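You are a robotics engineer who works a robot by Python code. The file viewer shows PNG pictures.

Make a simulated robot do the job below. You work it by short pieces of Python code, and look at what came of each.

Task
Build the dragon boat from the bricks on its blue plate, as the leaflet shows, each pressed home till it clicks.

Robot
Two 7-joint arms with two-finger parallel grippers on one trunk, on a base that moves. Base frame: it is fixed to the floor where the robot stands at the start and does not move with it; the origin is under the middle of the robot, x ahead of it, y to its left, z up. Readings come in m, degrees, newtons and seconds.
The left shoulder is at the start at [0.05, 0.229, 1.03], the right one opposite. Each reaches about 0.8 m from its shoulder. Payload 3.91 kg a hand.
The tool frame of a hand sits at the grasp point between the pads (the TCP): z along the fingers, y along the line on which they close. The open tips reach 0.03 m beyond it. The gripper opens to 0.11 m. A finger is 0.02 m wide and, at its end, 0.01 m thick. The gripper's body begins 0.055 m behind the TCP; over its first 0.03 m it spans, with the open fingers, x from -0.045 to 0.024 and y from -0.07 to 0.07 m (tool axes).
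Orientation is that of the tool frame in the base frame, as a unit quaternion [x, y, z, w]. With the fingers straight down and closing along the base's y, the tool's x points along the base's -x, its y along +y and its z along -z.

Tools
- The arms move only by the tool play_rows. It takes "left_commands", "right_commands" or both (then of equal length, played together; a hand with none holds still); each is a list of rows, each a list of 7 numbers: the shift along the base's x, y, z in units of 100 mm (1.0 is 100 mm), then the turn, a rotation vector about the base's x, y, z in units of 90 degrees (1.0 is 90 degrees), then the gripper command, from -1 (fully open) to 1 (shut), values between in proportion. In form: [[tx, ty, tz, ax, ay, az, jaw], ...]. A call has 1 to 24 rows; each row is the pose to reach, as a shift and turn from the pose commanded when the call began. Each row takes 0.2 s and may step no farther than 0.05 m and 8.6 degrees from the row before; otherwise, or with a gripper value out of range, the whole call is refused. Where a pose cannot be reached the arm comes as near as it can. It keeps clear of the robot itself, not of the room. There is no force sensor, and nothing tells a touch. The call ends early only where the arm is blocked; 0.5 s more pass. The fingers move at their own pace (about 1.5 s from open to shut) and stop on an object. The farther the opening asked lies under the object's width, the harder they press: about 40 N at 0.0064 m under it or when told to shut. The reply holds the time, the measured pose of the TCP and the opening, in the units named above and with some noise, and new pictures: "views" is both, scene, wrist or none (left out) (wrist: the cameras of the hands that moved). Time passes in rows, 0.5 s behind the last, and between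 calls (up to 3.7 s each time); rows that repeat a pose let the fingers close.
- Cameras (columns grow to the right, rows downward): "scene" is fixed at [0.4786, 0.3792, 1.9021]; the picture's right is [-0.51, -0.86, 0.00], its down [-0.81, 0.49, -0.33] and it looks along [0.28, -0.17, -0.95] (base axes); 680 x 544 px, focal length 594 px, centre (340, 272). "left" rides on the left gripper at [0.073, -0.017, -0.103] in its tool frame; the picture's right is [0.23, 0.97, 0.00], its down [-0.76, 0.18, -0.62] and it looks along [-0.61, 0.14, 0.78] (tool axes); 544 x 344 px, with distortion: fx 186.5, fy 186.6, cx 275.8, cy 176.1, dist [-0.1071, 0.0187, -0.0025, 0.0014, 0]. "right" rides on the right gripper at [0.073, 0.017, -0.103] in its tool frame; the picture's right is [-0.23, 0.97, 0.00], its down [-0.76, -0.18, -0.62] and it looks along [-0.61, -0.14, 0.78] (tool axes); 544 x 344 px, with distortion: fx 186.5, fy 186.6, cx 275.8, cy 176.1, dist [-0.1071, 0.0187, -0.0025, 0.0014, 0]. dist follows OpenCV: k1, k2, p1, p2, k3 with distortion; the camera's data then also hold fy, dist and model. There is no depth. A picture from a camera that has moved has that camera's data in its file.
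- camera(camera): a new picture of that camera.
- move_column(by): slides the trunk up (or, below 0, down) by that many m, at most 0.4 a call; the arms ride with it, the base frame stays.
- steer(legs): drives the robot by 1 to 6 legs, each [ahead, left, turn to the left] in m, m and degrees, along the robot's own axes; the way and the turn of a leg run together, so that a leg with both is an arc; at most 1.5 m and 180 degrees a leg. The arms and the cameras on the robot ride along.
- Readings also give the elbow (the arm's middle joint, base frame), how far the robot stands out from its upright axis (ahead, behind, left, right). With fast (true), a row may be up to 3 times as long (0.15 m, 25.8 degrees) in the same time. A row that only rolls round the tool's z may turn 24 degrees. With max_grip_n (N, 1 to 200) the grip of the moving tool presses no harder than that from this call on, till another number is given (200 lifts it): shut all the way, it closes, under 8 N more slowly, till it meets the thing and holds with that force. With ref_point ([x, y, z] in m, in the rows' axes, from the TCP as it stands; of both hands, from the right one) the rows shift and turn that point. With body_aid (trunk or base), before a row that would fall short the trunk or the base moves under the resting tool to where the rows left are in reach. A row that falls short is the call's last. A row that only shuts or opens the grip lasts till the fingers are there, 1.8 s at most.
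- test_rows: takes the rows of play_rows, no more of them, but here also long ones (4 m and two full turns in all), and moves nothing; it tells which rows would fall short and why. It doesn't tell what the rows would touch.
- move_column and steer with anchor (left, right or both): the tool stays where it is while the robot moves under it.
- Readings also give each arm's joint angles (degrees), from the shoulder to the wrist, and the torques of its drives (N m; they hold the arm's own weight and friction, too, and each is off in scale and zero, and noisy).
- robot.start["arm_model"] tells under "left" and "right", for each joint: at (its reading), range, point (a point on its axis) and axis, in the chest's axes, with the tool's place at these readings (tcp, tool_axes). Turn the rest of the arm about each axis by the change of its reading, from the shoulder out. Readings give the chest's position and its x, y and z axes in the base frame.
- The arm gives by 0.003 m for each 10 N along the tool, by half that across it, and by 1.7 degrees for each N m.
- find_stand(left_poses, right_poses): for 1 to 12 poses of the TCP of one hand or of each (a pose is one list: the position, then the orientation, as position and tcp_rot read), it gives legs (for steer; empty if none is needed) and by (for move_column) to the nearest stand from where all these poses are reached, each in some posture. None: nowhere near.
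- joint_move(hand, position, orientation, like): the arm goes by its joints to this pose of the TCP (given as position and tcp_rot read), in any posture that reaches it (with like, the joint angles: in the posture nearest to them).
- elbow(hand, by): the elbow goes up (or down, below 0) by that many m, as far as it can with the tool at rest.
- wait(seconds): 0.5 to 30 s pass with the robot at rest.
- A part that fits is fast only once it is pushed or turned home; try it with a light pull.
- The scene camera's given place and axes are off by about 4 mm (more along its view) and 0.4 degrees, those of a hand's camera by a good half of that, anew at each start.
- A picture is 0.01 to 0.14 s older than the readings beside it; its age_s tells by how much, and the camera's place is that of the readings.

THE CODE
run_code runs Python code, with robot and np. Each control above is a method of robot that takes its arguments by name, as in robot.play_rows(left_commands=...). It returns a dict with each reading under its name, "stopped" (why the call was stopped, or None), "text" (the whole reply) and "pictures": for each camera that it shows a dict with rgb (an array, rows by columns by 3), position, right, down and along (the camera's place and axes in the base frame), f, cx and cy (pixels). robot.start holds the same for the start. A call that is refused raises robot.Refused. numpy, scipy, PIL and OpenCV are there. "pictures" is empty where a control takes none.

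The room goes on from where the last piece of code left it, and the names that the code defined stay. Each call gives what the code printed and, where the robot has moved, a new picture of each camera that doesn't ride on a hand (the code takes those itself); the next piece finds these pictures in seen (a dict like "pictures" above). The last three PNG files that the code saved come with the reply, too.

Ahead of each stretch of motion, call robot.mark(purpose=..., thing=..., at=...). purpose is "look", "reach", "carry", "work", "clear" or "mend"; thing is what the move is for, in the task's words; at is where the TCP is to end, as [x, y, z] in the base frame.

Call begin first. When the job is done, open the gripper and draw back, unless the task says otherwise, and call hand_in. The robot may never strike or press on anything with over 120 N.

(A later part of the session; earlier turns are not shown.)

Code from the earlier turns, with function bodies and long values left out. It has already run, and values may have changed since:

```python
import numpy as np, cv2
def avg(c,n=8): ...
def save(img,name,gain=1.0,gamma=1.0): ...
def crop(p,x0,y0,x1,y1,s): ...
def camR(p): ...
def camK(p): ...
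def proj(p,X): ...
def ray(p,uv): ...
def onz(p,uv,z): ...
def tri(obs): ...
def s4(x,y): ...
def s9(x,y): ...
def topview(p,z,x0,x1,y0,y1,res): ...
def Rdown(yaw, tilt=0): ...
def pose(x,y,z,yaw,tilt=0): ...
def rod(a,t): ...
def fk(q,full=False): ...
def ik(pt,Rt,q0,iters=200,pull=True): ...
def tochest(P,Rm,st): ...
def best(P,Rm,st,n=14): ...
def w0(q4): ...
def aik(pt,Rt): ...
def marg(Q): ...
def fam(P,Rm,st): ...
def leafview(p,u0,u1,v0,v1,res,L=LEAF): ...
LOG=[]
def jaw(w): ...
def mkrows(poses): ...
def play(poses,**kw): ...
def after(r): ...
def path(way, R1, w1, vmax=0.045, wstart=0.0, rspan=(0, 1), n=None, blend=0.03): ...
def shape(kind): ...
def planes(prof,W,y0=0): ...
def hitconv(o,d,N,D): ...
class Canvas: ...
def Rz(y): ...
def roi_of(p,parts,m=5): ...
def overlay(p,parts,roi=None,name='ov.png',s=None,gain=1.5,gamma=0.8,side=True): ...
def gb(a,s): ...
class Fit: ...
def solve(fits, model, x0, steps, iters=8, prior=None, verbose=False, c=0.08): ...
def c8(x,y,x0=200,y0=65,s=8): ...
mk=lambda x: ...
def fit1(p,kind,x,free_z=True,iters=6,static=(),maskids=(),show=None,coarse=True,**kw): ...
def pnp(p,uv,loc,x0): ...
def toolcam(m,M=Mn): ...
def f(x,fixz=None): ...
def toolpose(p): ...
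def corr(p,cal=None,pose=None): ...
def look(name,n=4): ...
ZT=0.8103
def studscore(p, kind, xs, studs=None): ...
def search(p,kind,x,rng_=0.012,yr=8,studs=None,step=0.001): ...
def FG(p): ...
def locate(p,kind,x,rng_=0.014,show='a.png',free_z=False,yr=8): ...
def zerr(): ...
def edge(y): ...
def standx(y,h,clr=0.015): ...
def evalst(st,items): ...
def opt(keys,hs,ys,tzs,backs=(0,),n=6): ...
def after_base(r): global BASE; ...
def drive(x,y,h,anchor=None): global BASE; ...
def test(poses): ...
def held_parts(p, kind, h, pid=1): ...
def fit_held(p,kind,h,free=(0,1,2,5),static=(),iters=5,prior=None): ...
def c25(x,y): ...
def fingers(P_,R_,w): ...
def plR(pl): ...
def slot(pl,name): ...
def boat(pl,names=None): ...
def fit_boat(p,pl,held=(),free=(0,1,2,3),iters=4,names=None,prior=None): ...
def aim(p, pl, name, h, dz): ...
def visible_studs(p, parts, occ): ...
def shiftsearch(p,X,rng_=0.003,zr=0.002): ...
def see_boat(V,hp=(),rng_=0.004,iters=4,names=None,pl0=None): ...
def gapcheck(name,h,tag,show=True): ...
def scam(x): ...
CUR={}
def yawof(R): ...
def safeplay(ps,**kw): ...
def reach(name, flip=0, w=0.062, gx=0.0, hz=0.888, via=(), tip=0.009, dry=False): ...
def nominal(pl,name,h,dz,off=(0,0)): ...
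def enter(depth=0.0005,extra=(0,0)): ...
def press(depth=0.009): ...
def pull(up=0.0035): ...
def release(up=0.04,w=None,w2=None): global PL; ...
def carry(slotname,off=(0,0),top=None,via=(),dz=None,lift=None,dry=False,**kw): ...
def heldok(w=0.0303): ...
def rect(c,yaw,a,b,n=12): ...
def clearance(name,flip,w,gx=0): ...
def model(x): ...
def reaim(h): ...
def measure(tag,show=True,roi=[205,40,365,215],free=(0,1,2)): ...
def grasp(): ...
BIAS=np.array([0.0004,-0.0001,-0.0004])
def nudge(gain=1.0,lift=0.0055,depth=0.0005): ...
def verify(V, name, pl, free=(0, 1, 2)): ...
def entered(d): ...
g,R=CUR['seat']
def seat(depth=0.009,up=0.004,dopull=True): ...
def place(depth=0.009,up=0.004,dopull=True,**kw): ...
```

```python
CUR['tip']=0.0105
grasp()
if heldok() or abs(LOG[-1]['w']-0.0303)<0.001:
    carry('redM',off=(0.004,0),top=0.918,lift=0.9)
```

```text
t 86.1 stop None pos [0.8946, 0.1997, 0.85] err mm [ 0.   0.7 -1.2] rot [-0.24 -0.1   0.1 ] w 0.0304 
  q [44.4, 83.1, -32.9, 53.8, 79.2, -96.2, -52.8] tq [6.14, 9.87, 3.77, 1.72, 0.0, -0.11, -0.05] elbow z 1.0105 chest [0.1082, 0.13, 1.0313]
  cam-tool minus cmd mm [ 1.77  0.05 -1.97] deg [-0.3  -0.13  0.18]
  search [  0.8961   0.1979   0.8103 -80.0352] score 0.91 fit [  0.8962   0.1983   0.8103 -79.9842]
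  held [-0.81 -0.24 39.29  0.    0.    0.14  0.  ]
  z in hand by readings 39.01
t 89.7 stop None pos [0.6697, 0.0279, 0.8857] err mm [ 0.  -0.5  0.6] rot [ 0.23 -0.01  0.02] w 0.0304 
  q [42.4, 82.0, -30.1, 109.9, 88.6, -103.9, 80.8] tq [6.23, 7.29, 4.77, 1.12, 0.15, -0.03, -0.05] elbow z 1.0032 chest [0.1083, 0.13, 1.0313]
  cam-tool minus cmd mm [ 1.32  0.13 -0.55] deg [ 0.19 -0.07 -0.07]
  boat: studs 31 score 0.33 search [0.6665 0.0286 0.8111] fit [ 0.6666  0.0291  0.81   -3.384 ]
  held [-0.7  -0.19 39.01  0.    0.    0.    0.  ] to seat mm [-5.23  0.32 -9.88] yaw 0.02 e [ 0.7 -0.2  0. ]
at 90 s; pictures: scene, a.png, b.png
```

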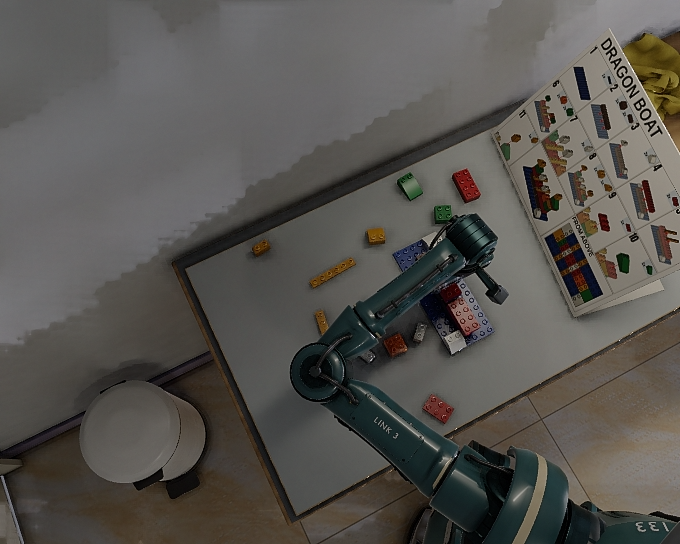

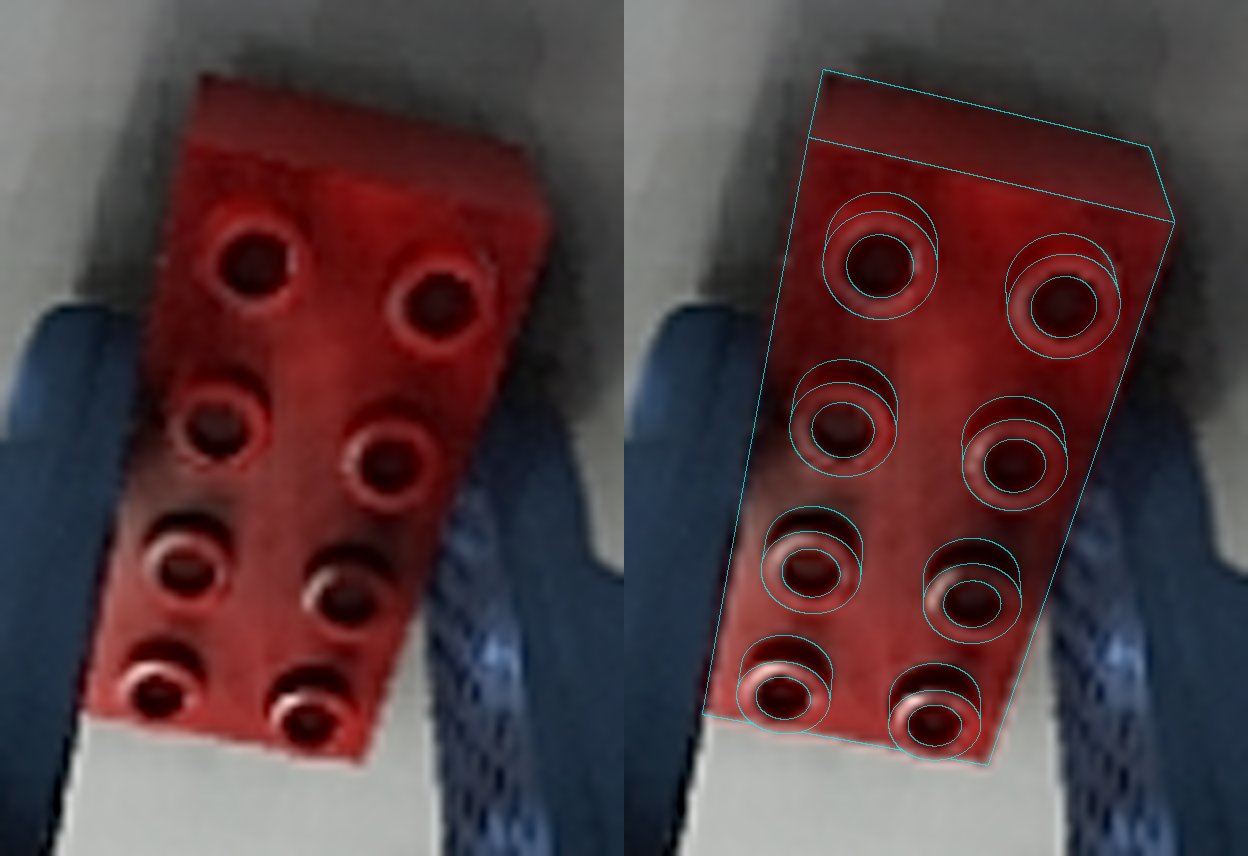

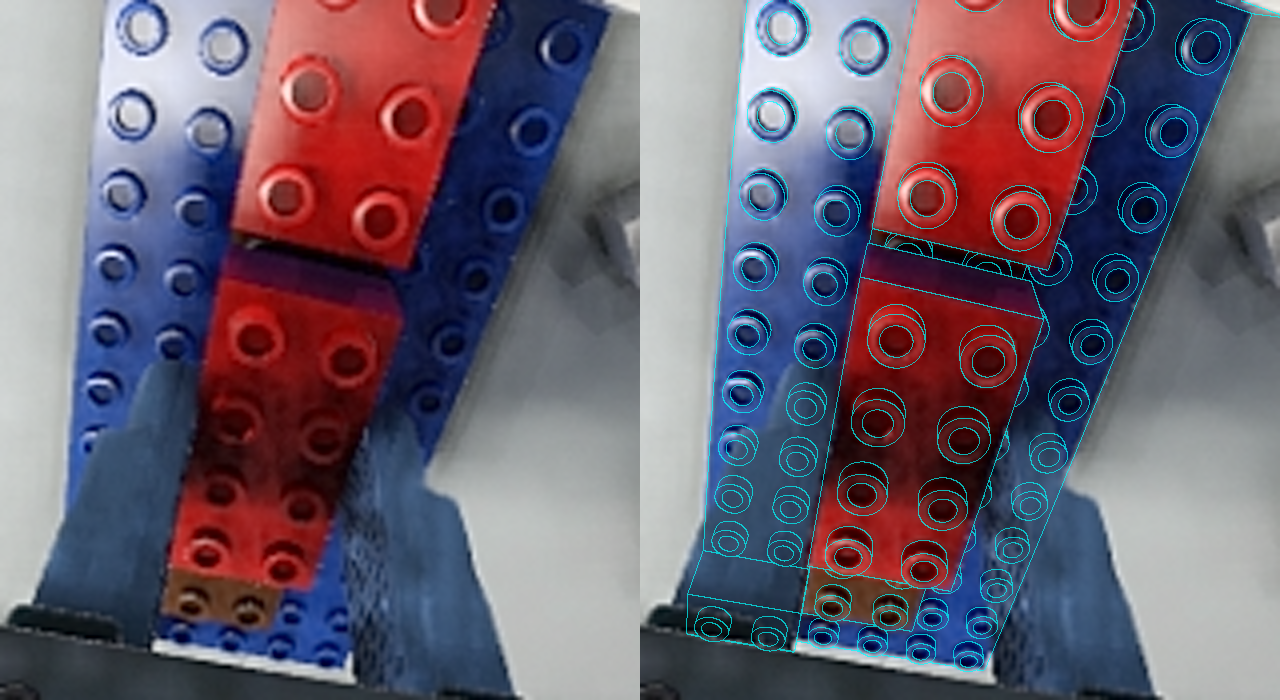

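```python
BIAS=np.array([0.00025,-0.00015,-0.0002])
ok=place(depth=0.010)
```

```text
t 90.8 stop None pos [0.6646, 0.0279, 0.8781] err mm [-0.3 -0.9  3.6] rot [-0.12 -0.34 -0.01] w 0.0304 
  q [40.8, 83.2, -30.5, 111.5, 88.7, -101.5, 81.7] tq [3.19, 5.63, 1.83, 1.41, 0.45, -0.4, -0.04] elbow z 1.0071 chest [0.1083, 0.1302, 1.0314]
  cam-tool minus cmd mm [-0.43 -0.6   2.49] deg [-0.14 -0.25  0.03]
  boat: studs 30 score 0.45 search [0.6648 0.0274 0.8103] fit [ 0.6649  0.028   0.8096 -3.3852]
  held [-0.71 -0.23 38.96  0.    0.    0.    0.  ] to seat mm [-0.5   0.11 -2.87] yaw -0.1 e [-0.4 -0.8  3. ]
t 91.4 stop None pos [0.6656, 0.0288, 0.8756] err mm [ 0.7 -0.  10.6] rot [-0.24 -0.45 -0.01] w 0.0304 
  q [40.2, 83.4, -30.7, 111.6, 88.4, -100.5, 81.6] tq [-0.52, 3.49, -1.71, 0.55, 0.26, -0.02, -0.04] elbow z 1.0057 chest [0.1085, 0.1306, 1.0321]
  cam-tool minus cmd mm [ 0.39  0.72 10.27] deg [-0.25 -0.49  0.04]
  boat: studs 32 score 0.38 search [0.6658 0.0289 0.8116] fit [ 0.6659  0.0293  0.8109 -3.3763]
  held [-0.75 -0.17 39.02  0.    0.    0.    0.  ] to seat mm [-0.55  0.09  0.2 ] yaw -0.1 e [ 0.5  0.3 10.4]
  drop mm 3.07
t 92.3 stop None pos [0.6637, 0.0287, 0.8763] err mm [-1.2 -0.1 -2.7] rot [ 0.12  0.11 -0.01] w 0.0304 
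  q [40.8, 83.0, -30.5, 111.4, 88.8, -101.9, 81.7] tq [7.37, 6.51, 5.71, 0.62, 0.07, -0.19, -0.11] elbow z 1.0077 chest [0.1087, 0.1311, 1.0322]
  cam-tool minus cmd mm [-0.77 -0.33 -2.04] deg [ 0.22  0.06 -0.1 ]
  boat: studs 32 score 0.35 search [0.6643 0.0281 0.8131] fit [ 0.6643  0.0286  0.8129 -3.5505]
  held [-0.74 -0.19 38.99  0.    0.    0.    0.  ] to seat mm [-0.56  0.1   0.49] yaw -0.13 e [-1.  -0.2 -2.4]
  plate z rise mm 2.6
OK
at 92 s; pictures: scene, b.png
```

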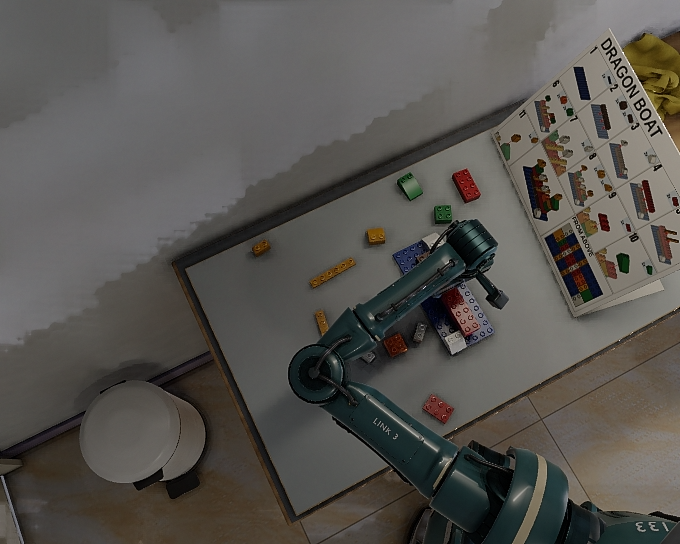

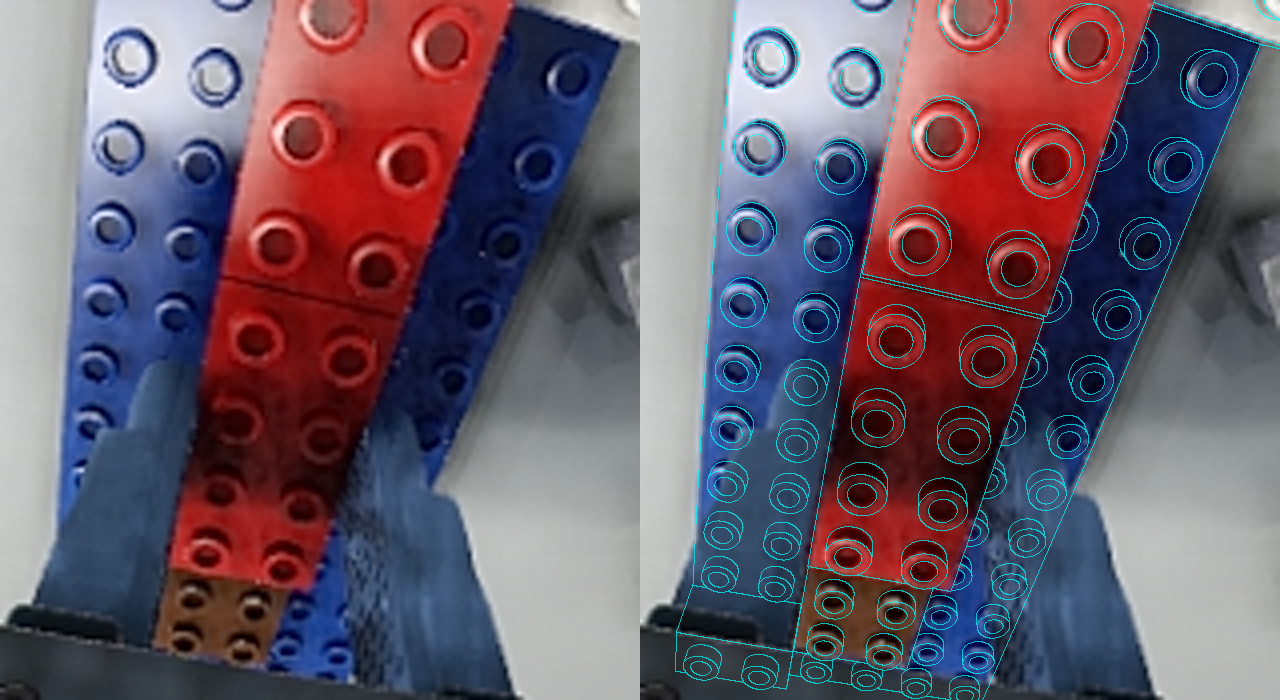

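```python
release()
print(clearance('redA',0,0.056,-0.006))
reach('redA',w=0.056,gx=-0.006,via=[[0.78,-0.08,0.905]],dry=True)
```

```text
t 93.7 stop None pos [0.6635, 0.0283, 0.9138] err mm [-1.4 -0.5 -1.2] rot [ 0.11 -0.   -0.01] w 0.0516 
  q [50.9, 81.5, -33.1, 110.0, 91.1, -109.0, 82.2] tq [6.89, 5.29, 5.14, 0.5, -0.09, -0.17, -0.02] elbow z 1.0047 chest [0.1097, 0.1308, 1.0296]
  cam-tool minus cmd mm [ 0.78 -0.71 -0.86] deg [ 0.23  0.08 -0.02]
  boat: studs 67 score 0.4 search [0.6655 0.0278 0.8111] fit [ 0.6654  0.0283  0.8105 -3.3937]
  PL [ 0.6644  0.0286  0.8103 -3.3937]
[(17.9, 'greenB'), (48.8, 'gcurve'), (83.2, 'plate')]
7 every row is in reach
at 94 s; pictures: scene, c.png
```

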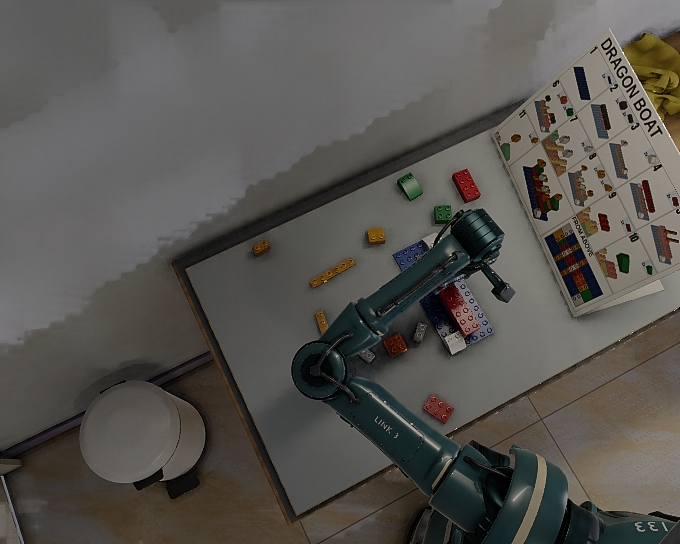

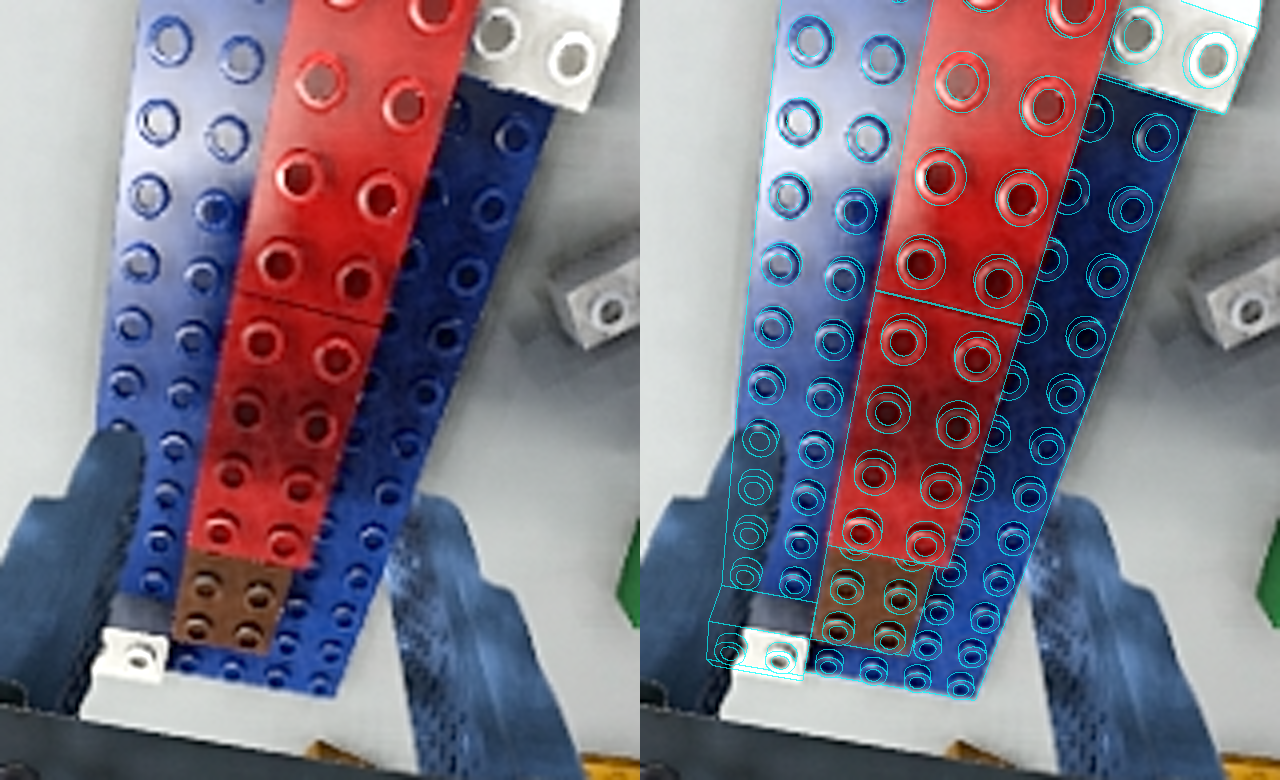

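```python
reach('redA',w=0.056,gx=-0.006,via=[[0.78,-0.08,0.905]])
save(crop(CUR['V'],0,0,544,344,2.5),'left.png',1.3,0.9)
```

```text
t 95.5 stop None pos [0.8244, -0.1348, 0.8857] err mm [ 1.5  1.8 -2.3] rot [ 0.02  0.23 -0.1 ] w 0.0565 
  q [85.6, 37.8, -56.0, 30.4, 60.9, -102.4, 39.3] tq [14.46, 0.21, 1.75, 3.59, 0.03, -0.02, 0.01] elbow z 1.0235 chest [0.1096, 0.1308, 1.0299]
  cam-tool minus cmd mm [ 1.6   1.75 -2.89] deg [ 0.11  0.24 -0.04]
  search [ 0.8286 -0.136   0.8103 -8.2288] score 0.56 fit [ 0.8282 -0.1358  0.8103 -8.4203]
  moved from map mm [-0.6  1.7]
at 95 s; pictures: scene, a.png, left.png
```

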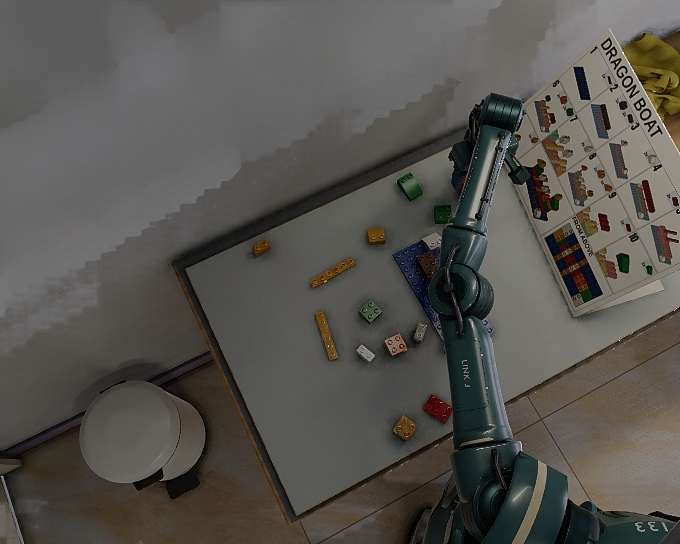

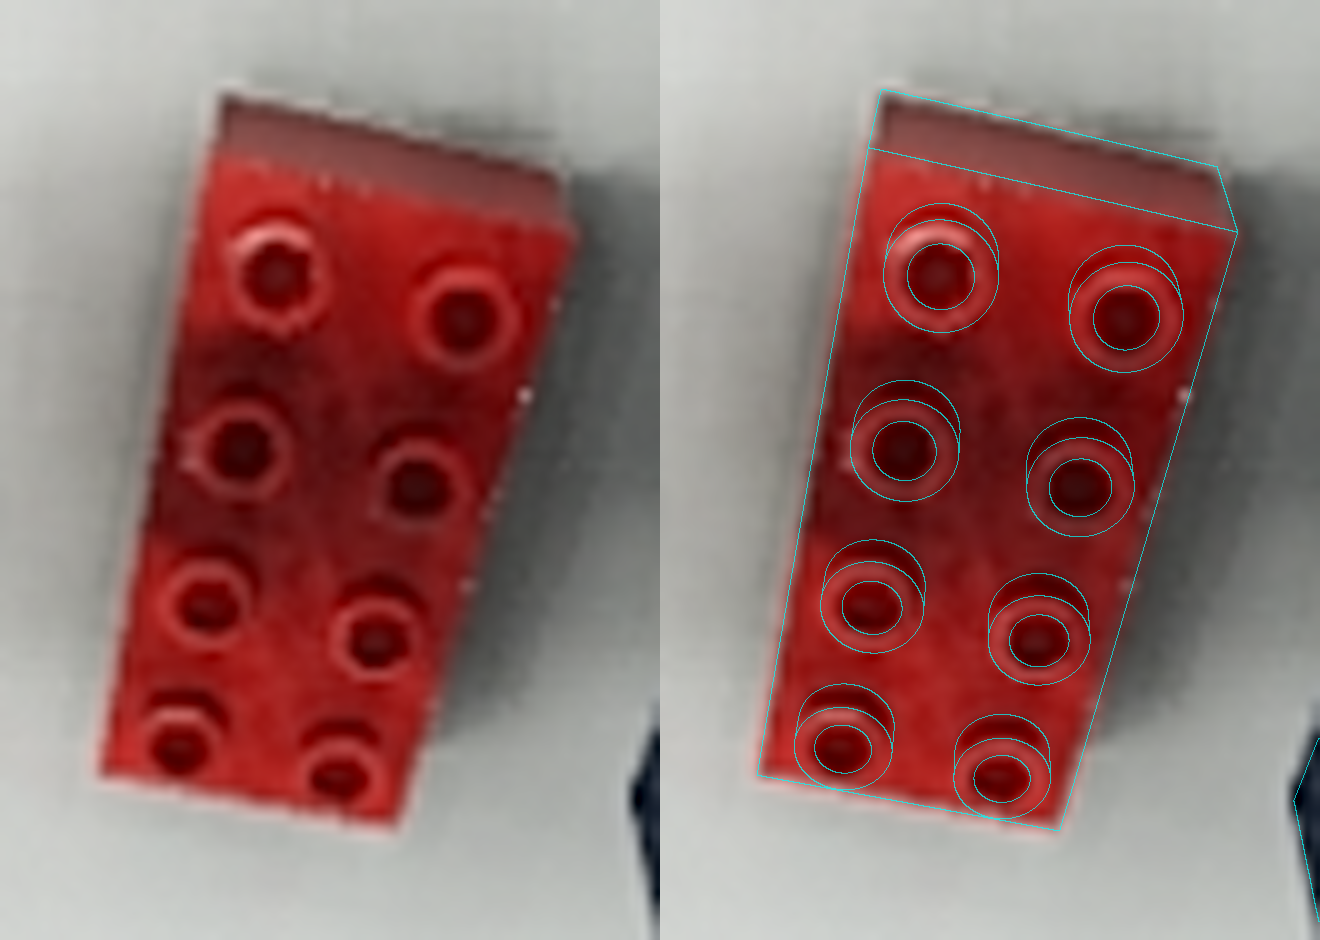

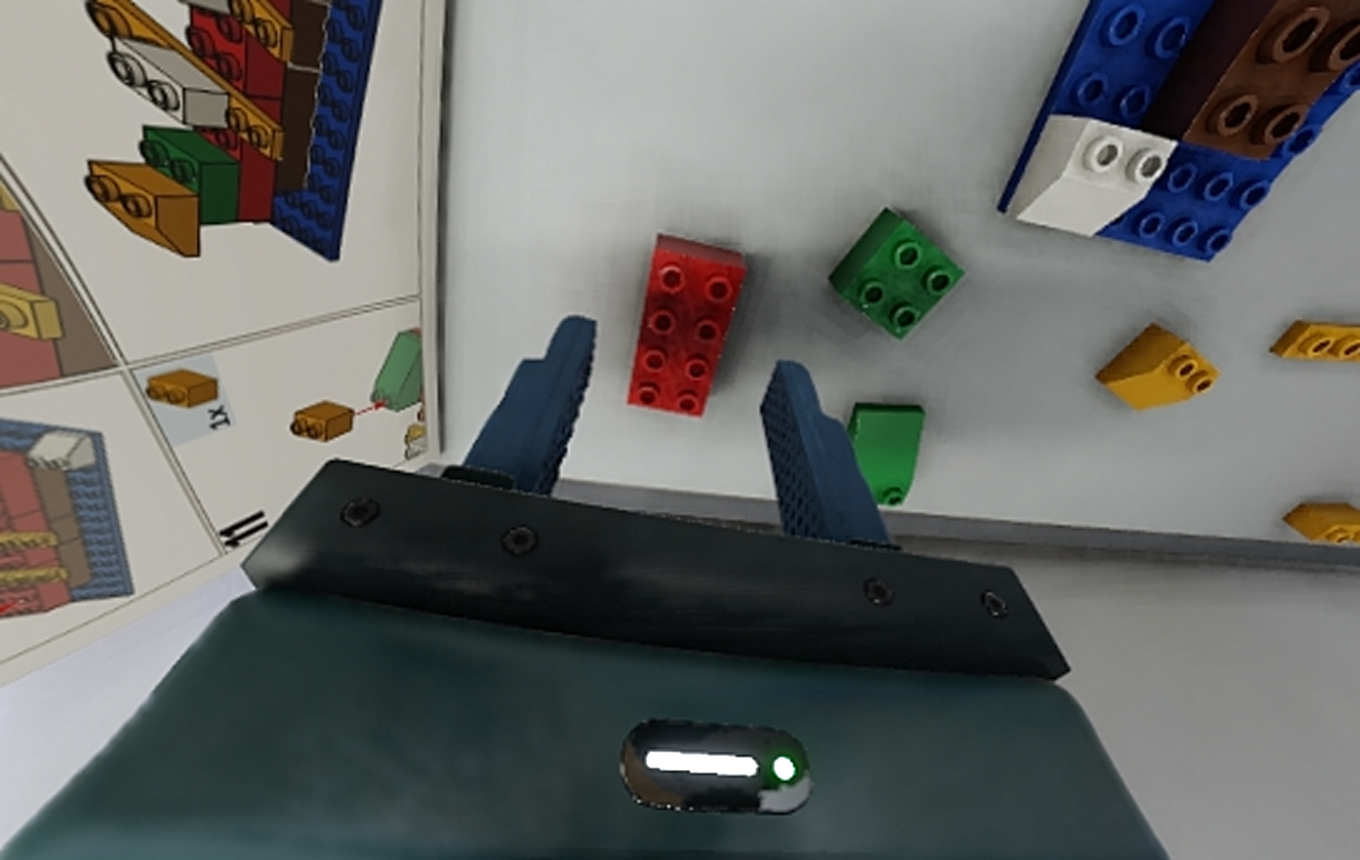

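```python
CUR['tip']=0.010
grasp()
if abs(LOG[-1]['w']-0.0303)<0.001:
    carry('redF',off=(0.004,0),top=0.918,lift=0.905)
```

```text
t 97.2 stop None pos [0.8215, -0.1358, 0.8506] err mm [-0.4 -0.5 -0.1] rot [0.   0.   0.16] w 0.0305 
  q [80.5, 39.1, -54.8, 33.9, 61.3, -99.4, 41.5] tq [14.34, 0.98, 2.12, 3.48, 0.01, -0.13, -0.06] elbow z 1.0028 chest [0.1096, 0.1307, 1.0299]
  cam-tool minus cmd mm [-0.3  -0.25 -1.95] deg [0.1  0.05 0.23]
  search [ 0.8272 -0.137   0.8103 -8.4203] score 0.56 fit [ 0.8271 -0.1368  0.8103 -8.6182]
  held [-6.42 -0.22 39.73  0.    0.    0.27  0.  ]
  z in hand by readings 39.07
t 99.9 stop None pos [0.7274, 0.0245, 0.8868] err mm [ 1.5 -0.6  1.3] rot [-0.12 -0.11  0.03] w 0.0305 
  q [62.8, 80.8, -51.2, 97.0, 87.1, -102.1, 71.0] tq [7.21, 4.3, 5.31, 1.05, 0.03, -0.01, -0.11] elbow z 1.0113 chest [0.1087, 0.1304, 1.0306]
  cam-tool minus cmd mm [ 1.42  1.03 -0.12] deg [-0.09 -0.17 -0.01]
  boat: studs 32 score 0.27 search [0.6657 0.0298 0.8131] fit [ 0.6657  0.0304  0.8113 -3.4836]
  held [-6.17 -0.41 39.34  0.    0.    0.    0.  ] to seat mm [-4.09  1.   -9.16] yaw -0.35 e [1.5 0.2 0.6]
at 100 s; pictures: scene, a.png, b.png
```

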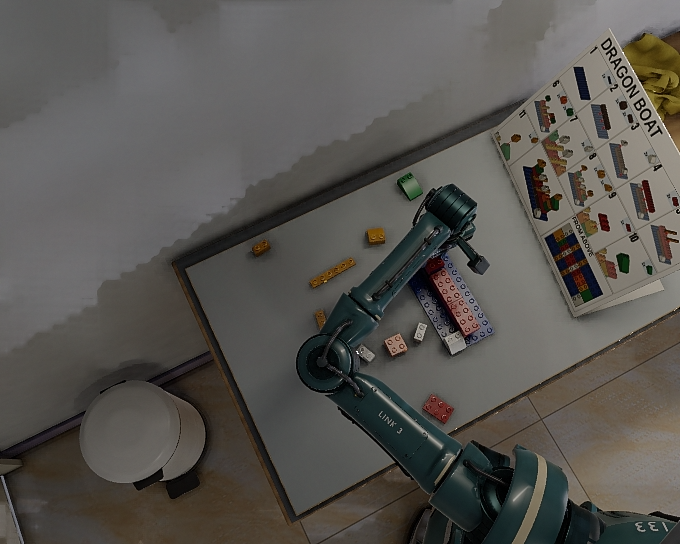

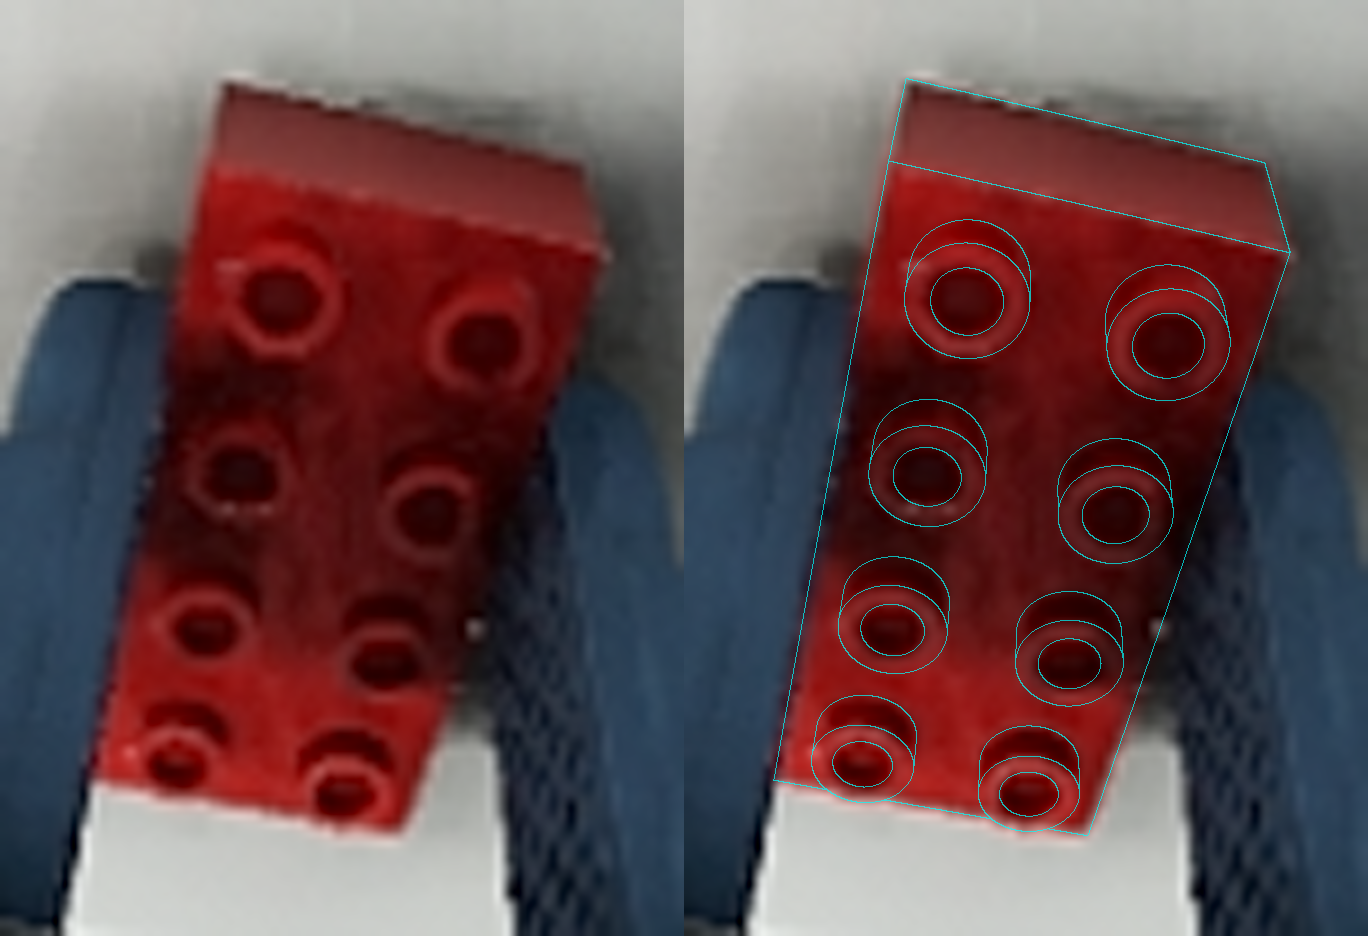

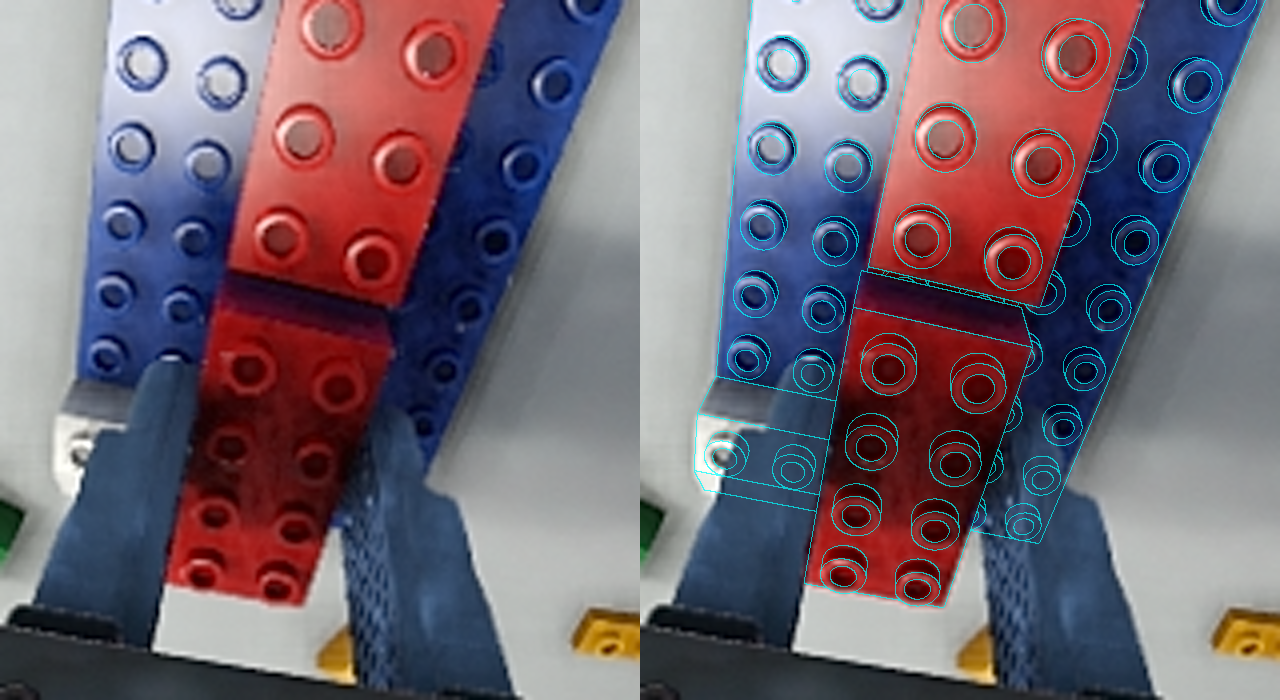

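```python
ok=place(depth=0.009)
```

```text
t 101.0 stop None pos [0.7227, 0.0248, 0.88] err mm [ 0.1 -1.4  4.3] rot [-0.23 -0.11 -0.07] w 0.0305 
  q [61.8, 81.4, -51.5, 97.8, 87.4, -100.8, 71.0] tq [4.66, 3.23, 2.9, 0.72, 0.08, -0.18, -0.06] elbow z 1.0139 chest [0.1086, 0.1309, 1.0325]
  cam-tool minus cmd mm [ 1.14 -0.94  3.37] deg [-0.23 -0.07  0.05]
  boat: studs 31 score 0.3 search [0.6649 0.0281 0.8121] fit [ 0.665   0.0285  0.8105 -3.4672]
  held [-6.42 -0.33 39.54  0.    0.    0.    0.  ] to seat mm [-1.3   0.16 -3.45] yaw -0.04 e [ 0.6 -1.2  3.9]
t 101.8 stop None pos [0.7221, 0.0256, 0.8787] err mm [ 0.6 -0.7  3. ] rot [-0.35 -0.22 -0.05] w 0.0305 
  q [61.4, 81.8, -51.4, 98.3, 87.5, -100.3, 71.2] tq [5.06, 4.24, 2.79, 0.84, -0.07, -0.3, -0.12] elbow z 1.0123 chest [0.1086, 0.1309, 1.0324]
  cam-tool minus cmd mm [0.11 0.18 2.86] deg [-0.39 -0.08  0.14]
  boat: studs 33 score 0.28 search [0.6634 0.0291 0.8128] fit [ 0.6637  0.0296  0.8109 -3.4066]
  held [-6.33 -0.33 39.4   0.    0.    0.    0.  ] to seat mm [-0.45  0.2  -2.6 ] yaw -0.05 e [ 0.3 -0.3  2.9]
t 102.5 stop None pos [0.7222, 0.0263, 0.8755] err mm [ 0.7 -0.   8.3] rot [-0.24 -0.34  0.06] w 0.0305 
  q [60.9, 81.8, -51.6, 98.4, 87.2, -99.7, 71.2] tq [1.12, 1.59, -0.41, 0.69, 0.17, 0.22, -0.14] elbow z 1.0136 chest [0.1076, 0.131, 1.0308]
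  cam-tool minus cmd mm [ 0.26 -0.01  7.37] deg [-0.3  -0.39  0.1 ]
  boat: studs 31 score 0.28 search [0.6639 0.0288 0.8128] fit [ 0.664   0.0295  0.8102 -3.4533]
  held [-6.41 -0.3  39.51  0.    0.    0.    0.  ] to seat mm [-0.55  0.22  0.7 ] yaw -0.06 e [ 0.5 -0.   7.9]
  drop mm 3.3
t 103.2 stop None pos [0.7212, 0.0258, 0.8787] err mm [-0.3 -0.5 -1.5] rot [-0.01 -0.23 -0.05] w 0.0305 
  q [61.4, 81.6, -51.2, 98.4, 87.3, -100.9, 71.2] tq [8.19, 3.97, 6.14, 0.94, 0.15, -0.16, -0.06] elbow z 1.0133 chest [0.109, 0.1305, 1.0309]
  cam-tool minus cmd mm [-0.95 -0.55 -1.35] deg [-0.06 -0.18 -0.17]
  boat: studs 30 score 0.13 search [0.6629 0.0293 0.8131] fit [ 0.6627  0.0295  0.8145 -3.7441]
  held [-6.46 -0.3  39.56  0.    0.    0.    0.  ] to seat mm [-0.6   0.23  0.79] yaw -0.07 e [-0.6 -0.5 -1.4]
  plate z rise mm 4.2
OK
at 103 s; pictures: scene, b.png
```

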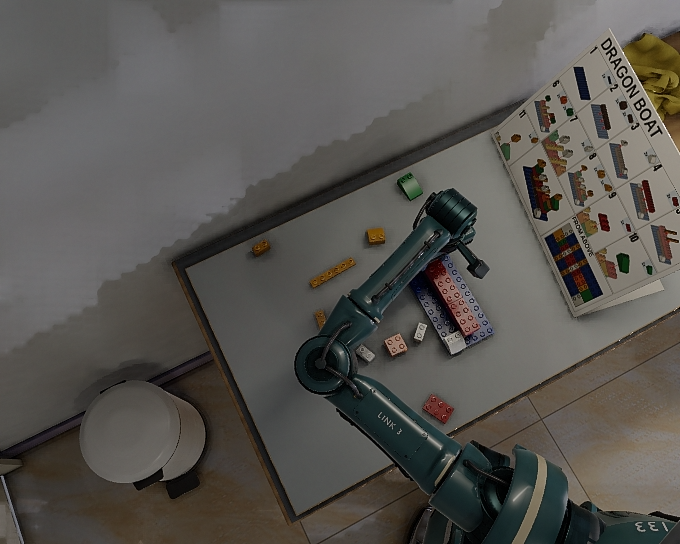

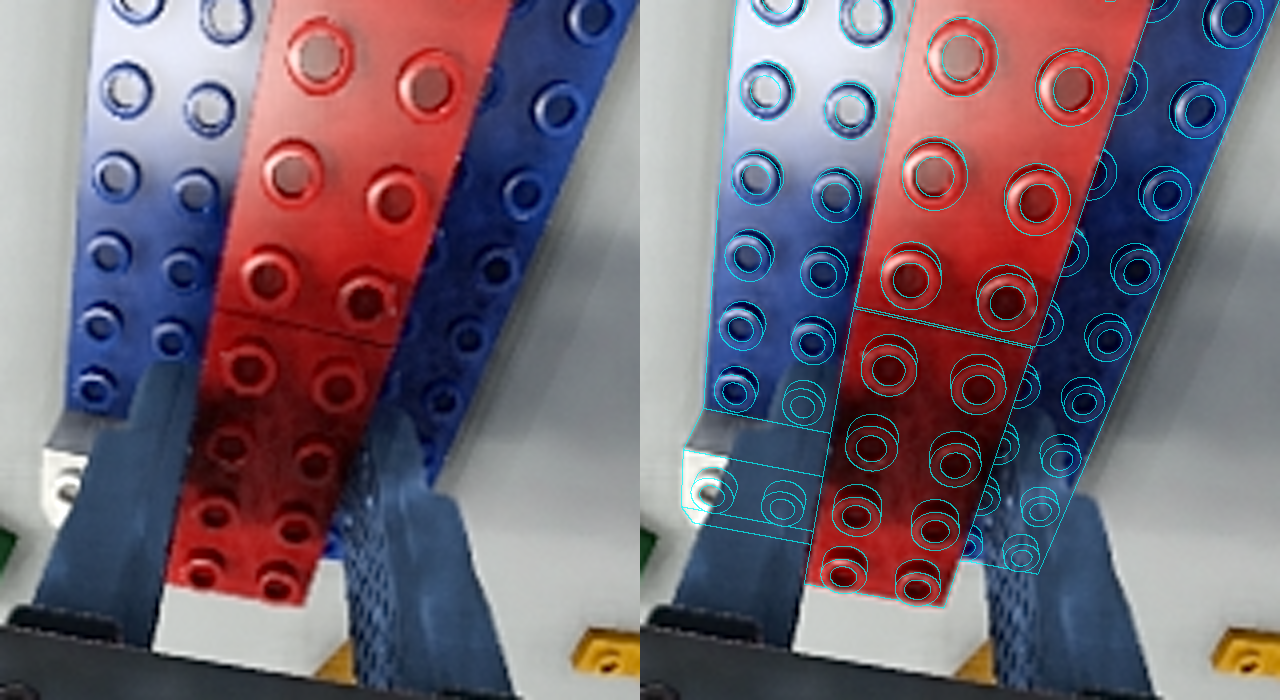

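```python
release()
print(clearance('oarA',0,0.11),clearance('oarB',0,0.11))
reach('oarA',w=0.11,hz=0.878,tip=0.0016,via=[[0.795,0.17,0.912]])
```

```text
t 104.7 stop None pos [0.721, 0.0256, 0.9154] err mm [-0.5 -0.7 -0.8] rot [-0.12 -0.23 -0.05] w 0.0513 
  q [65.3, 80.0, -48.3, 97.1, 87.7, -107.5, 71.2] tq [8.02, 3.27, 5.2, 0.76, -0.06, -0.18, -0.01] elbow z 1.0154 chest [0.109, 0.1306, 1.0311]
  cam-tool minus cmd mm [ 1.   -1.05 -2.51] deg [-0.13 -0.14 -0.24]
  boat: studs 51 score 0.33 search [0.6644 0.0282 0.8111] fit [ 0.6644  0.0287  0.8096 -3.8455]
  PL [ 0.6636  0.0292  0.8103 -3.8455]
[(25.8, 'yslope'), (40.2, 'oarB'), (57.7, 'plate')] [(28.0, 'oarA'), (33.5, 'w12B'), (68.4, 'greenA')]
t 106.4 stop None pos [0.808, 0.1903, 0.8771] err mm [ 1.5 -0.7 -0.9] rot [ 0.   -0.34 -0.15] w 0.1097 
  q [61.6, 101.3, -61.3, 84.9, 95.1, -91.0, 45.6] tq [3.51, 6.31, 5.31, 0.24, -0.03, -0.16, -0.1] elbow z 1.0589 chest [0.1084, 0.1301, 1.0293]
  cam-tool minus cmd mm [ 1.25  0.31 -0.54] deg [-0.1  -0.31 -0.11]
  search [0.8055 0.1902 0.8103 0.9549] score 0.82 fit [0.8053 0.1901 0.8103 0.8357]
  moved from map mm [-1.2 -0.9]
at 106 s; pictures: scene, c.png, a.png
```

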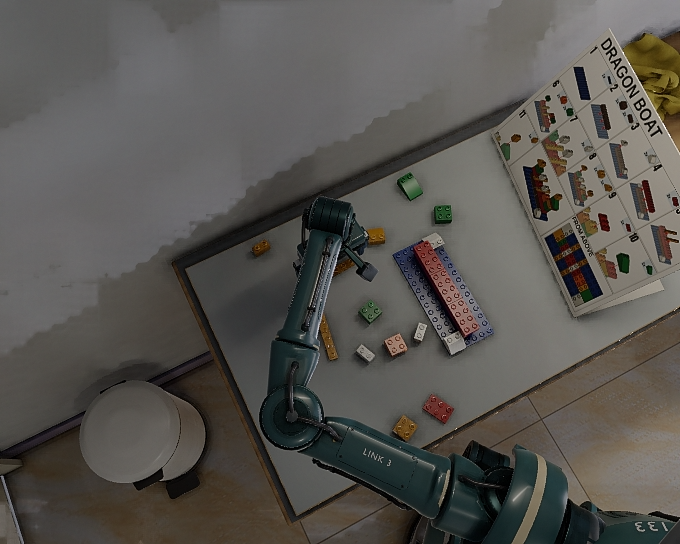

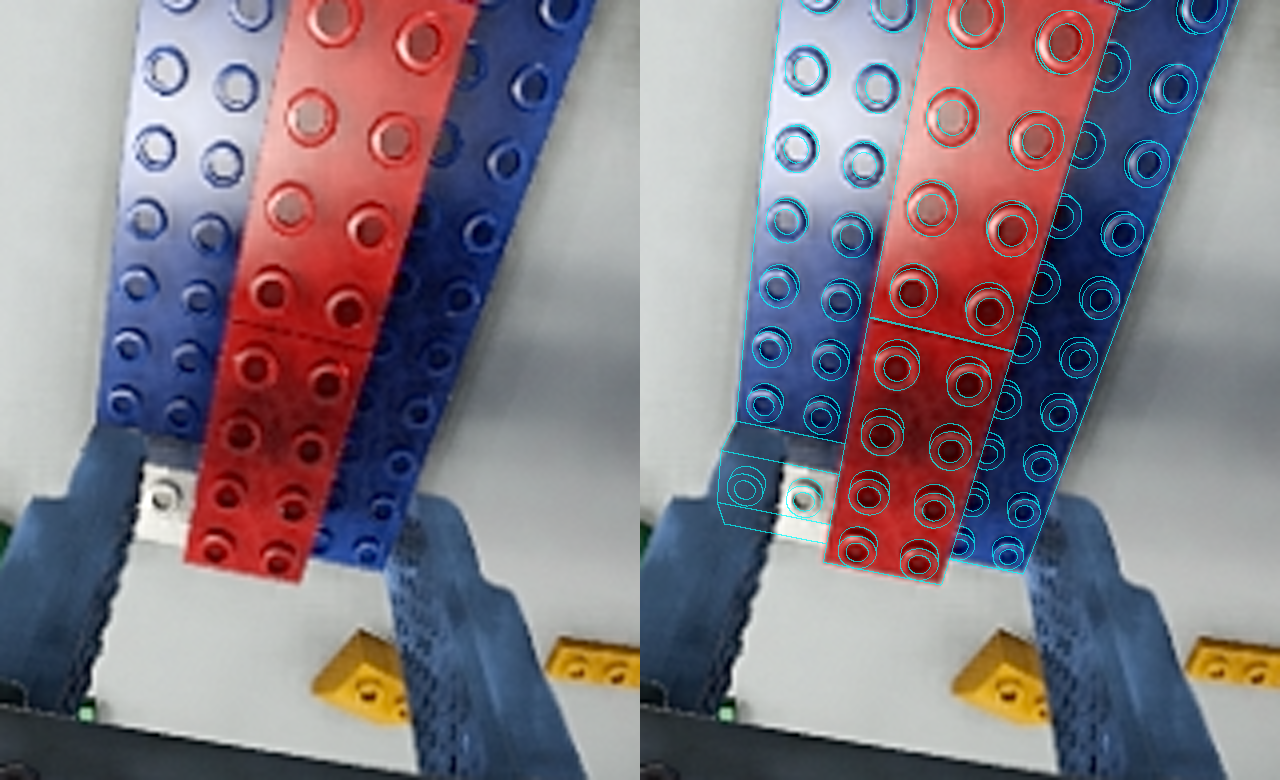

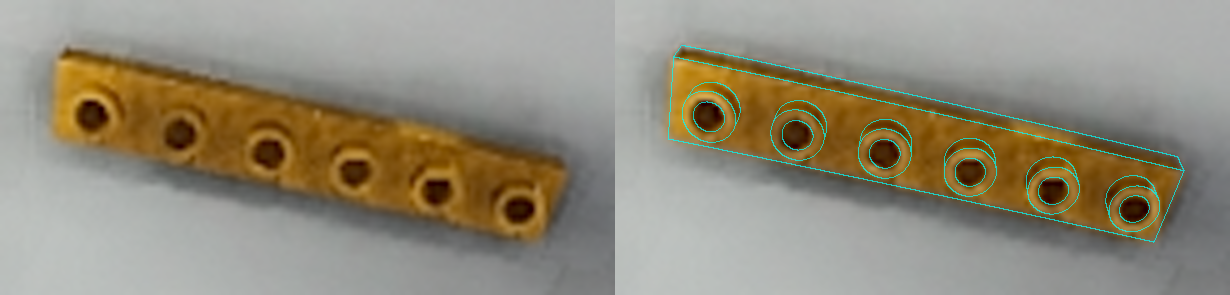

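```python
grasp()
```

```text
t 108.0 stop None pos [0.8056, 0.1896, 0.8409] err mm [ 0.6 -0.5 -1.4] rot [ 0.   -0.34 -0.03] w 0.0951 
  q [59.3, 101.6, -66.1, 86.2, 96.1, -84.0, 46.1] tq [3.65, 5.9, 5.4, 0.0, 0.06, -0.09, -0.08] elbow z 1.0593 chest [0.1084, 0.1301, 1.0293]
  cam-tool minus cmd mm [ 0.42 -0.62 -1.27] deg [-0.02 -0.26  0.  ]
  search [0.8063 0.1891 0.8103 0.3357] score 0.7 fit [0.806  0.1892 0.8103 0.6036]
  held [ 0.13 -0.29 29.67  0.    0.    0.32  0.  ]
  z in hand by readings 30.36
at 108 s; pictures: scene, a.png
```

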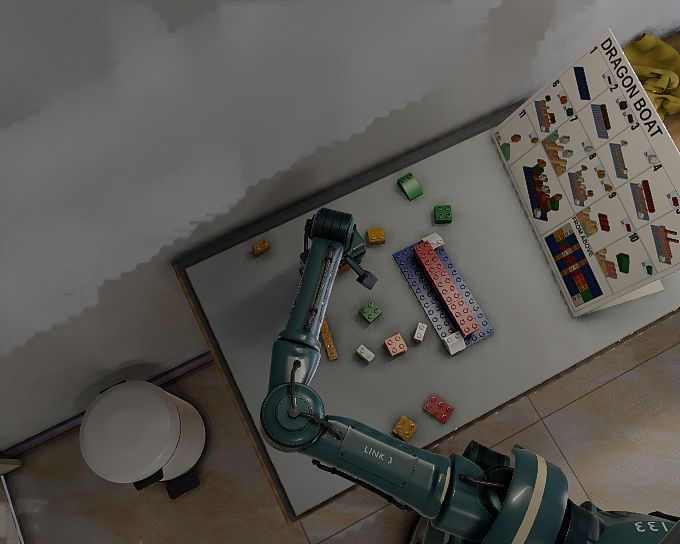

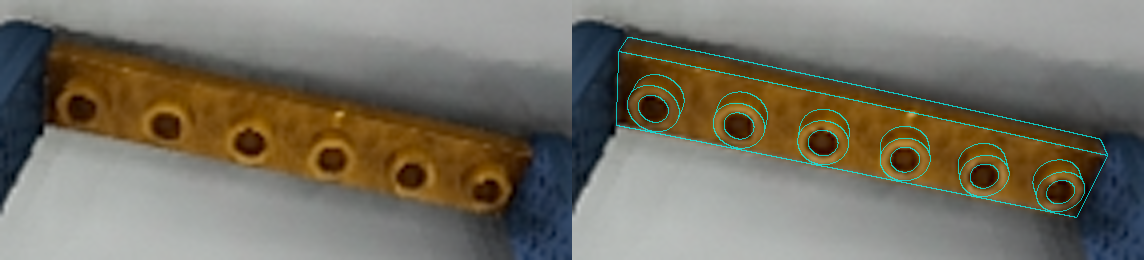

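```python
carry('oarF',top=0.925,lift=0.905,free=(0,1,2,5),roi=[185,40,360,215])
```

```text
t 110.5 stop None pos [0.7039, 0.0251, 0.8944] err mm [ 0.3 -1.7 -0.3] rot [ 0.11 -0.12 -0.03] w 0.0951 
  q [61.8, 81.8, -48.9, 101.9, 88.7, -103.8, 74.5] tq [6.92, 4.76, 4.86, 1.0, 0.06, -0.03, -0.09] elbow z 1.0147 chest [0.1085, 0.1301, 1.0293]
  cam-tool minus cmd mm [ 1.52 -0.86  0.23] deg [ 0.08 -0.21 -0.15]
  boat: studs 46 score 0.37 search [0.6648 0.0294 0.8128] fit [ 0.665   0.0298  0.8116 -3.8039]
  held [-0.55 -0.3  30.23  0.    0.    0.11  0.  ] to seat mm [-0.93  1.47 -8.29] yaw -0.02 e [ 0.9 -1.3 -0. ]
at 111 s; pictures: scene, b.png
```

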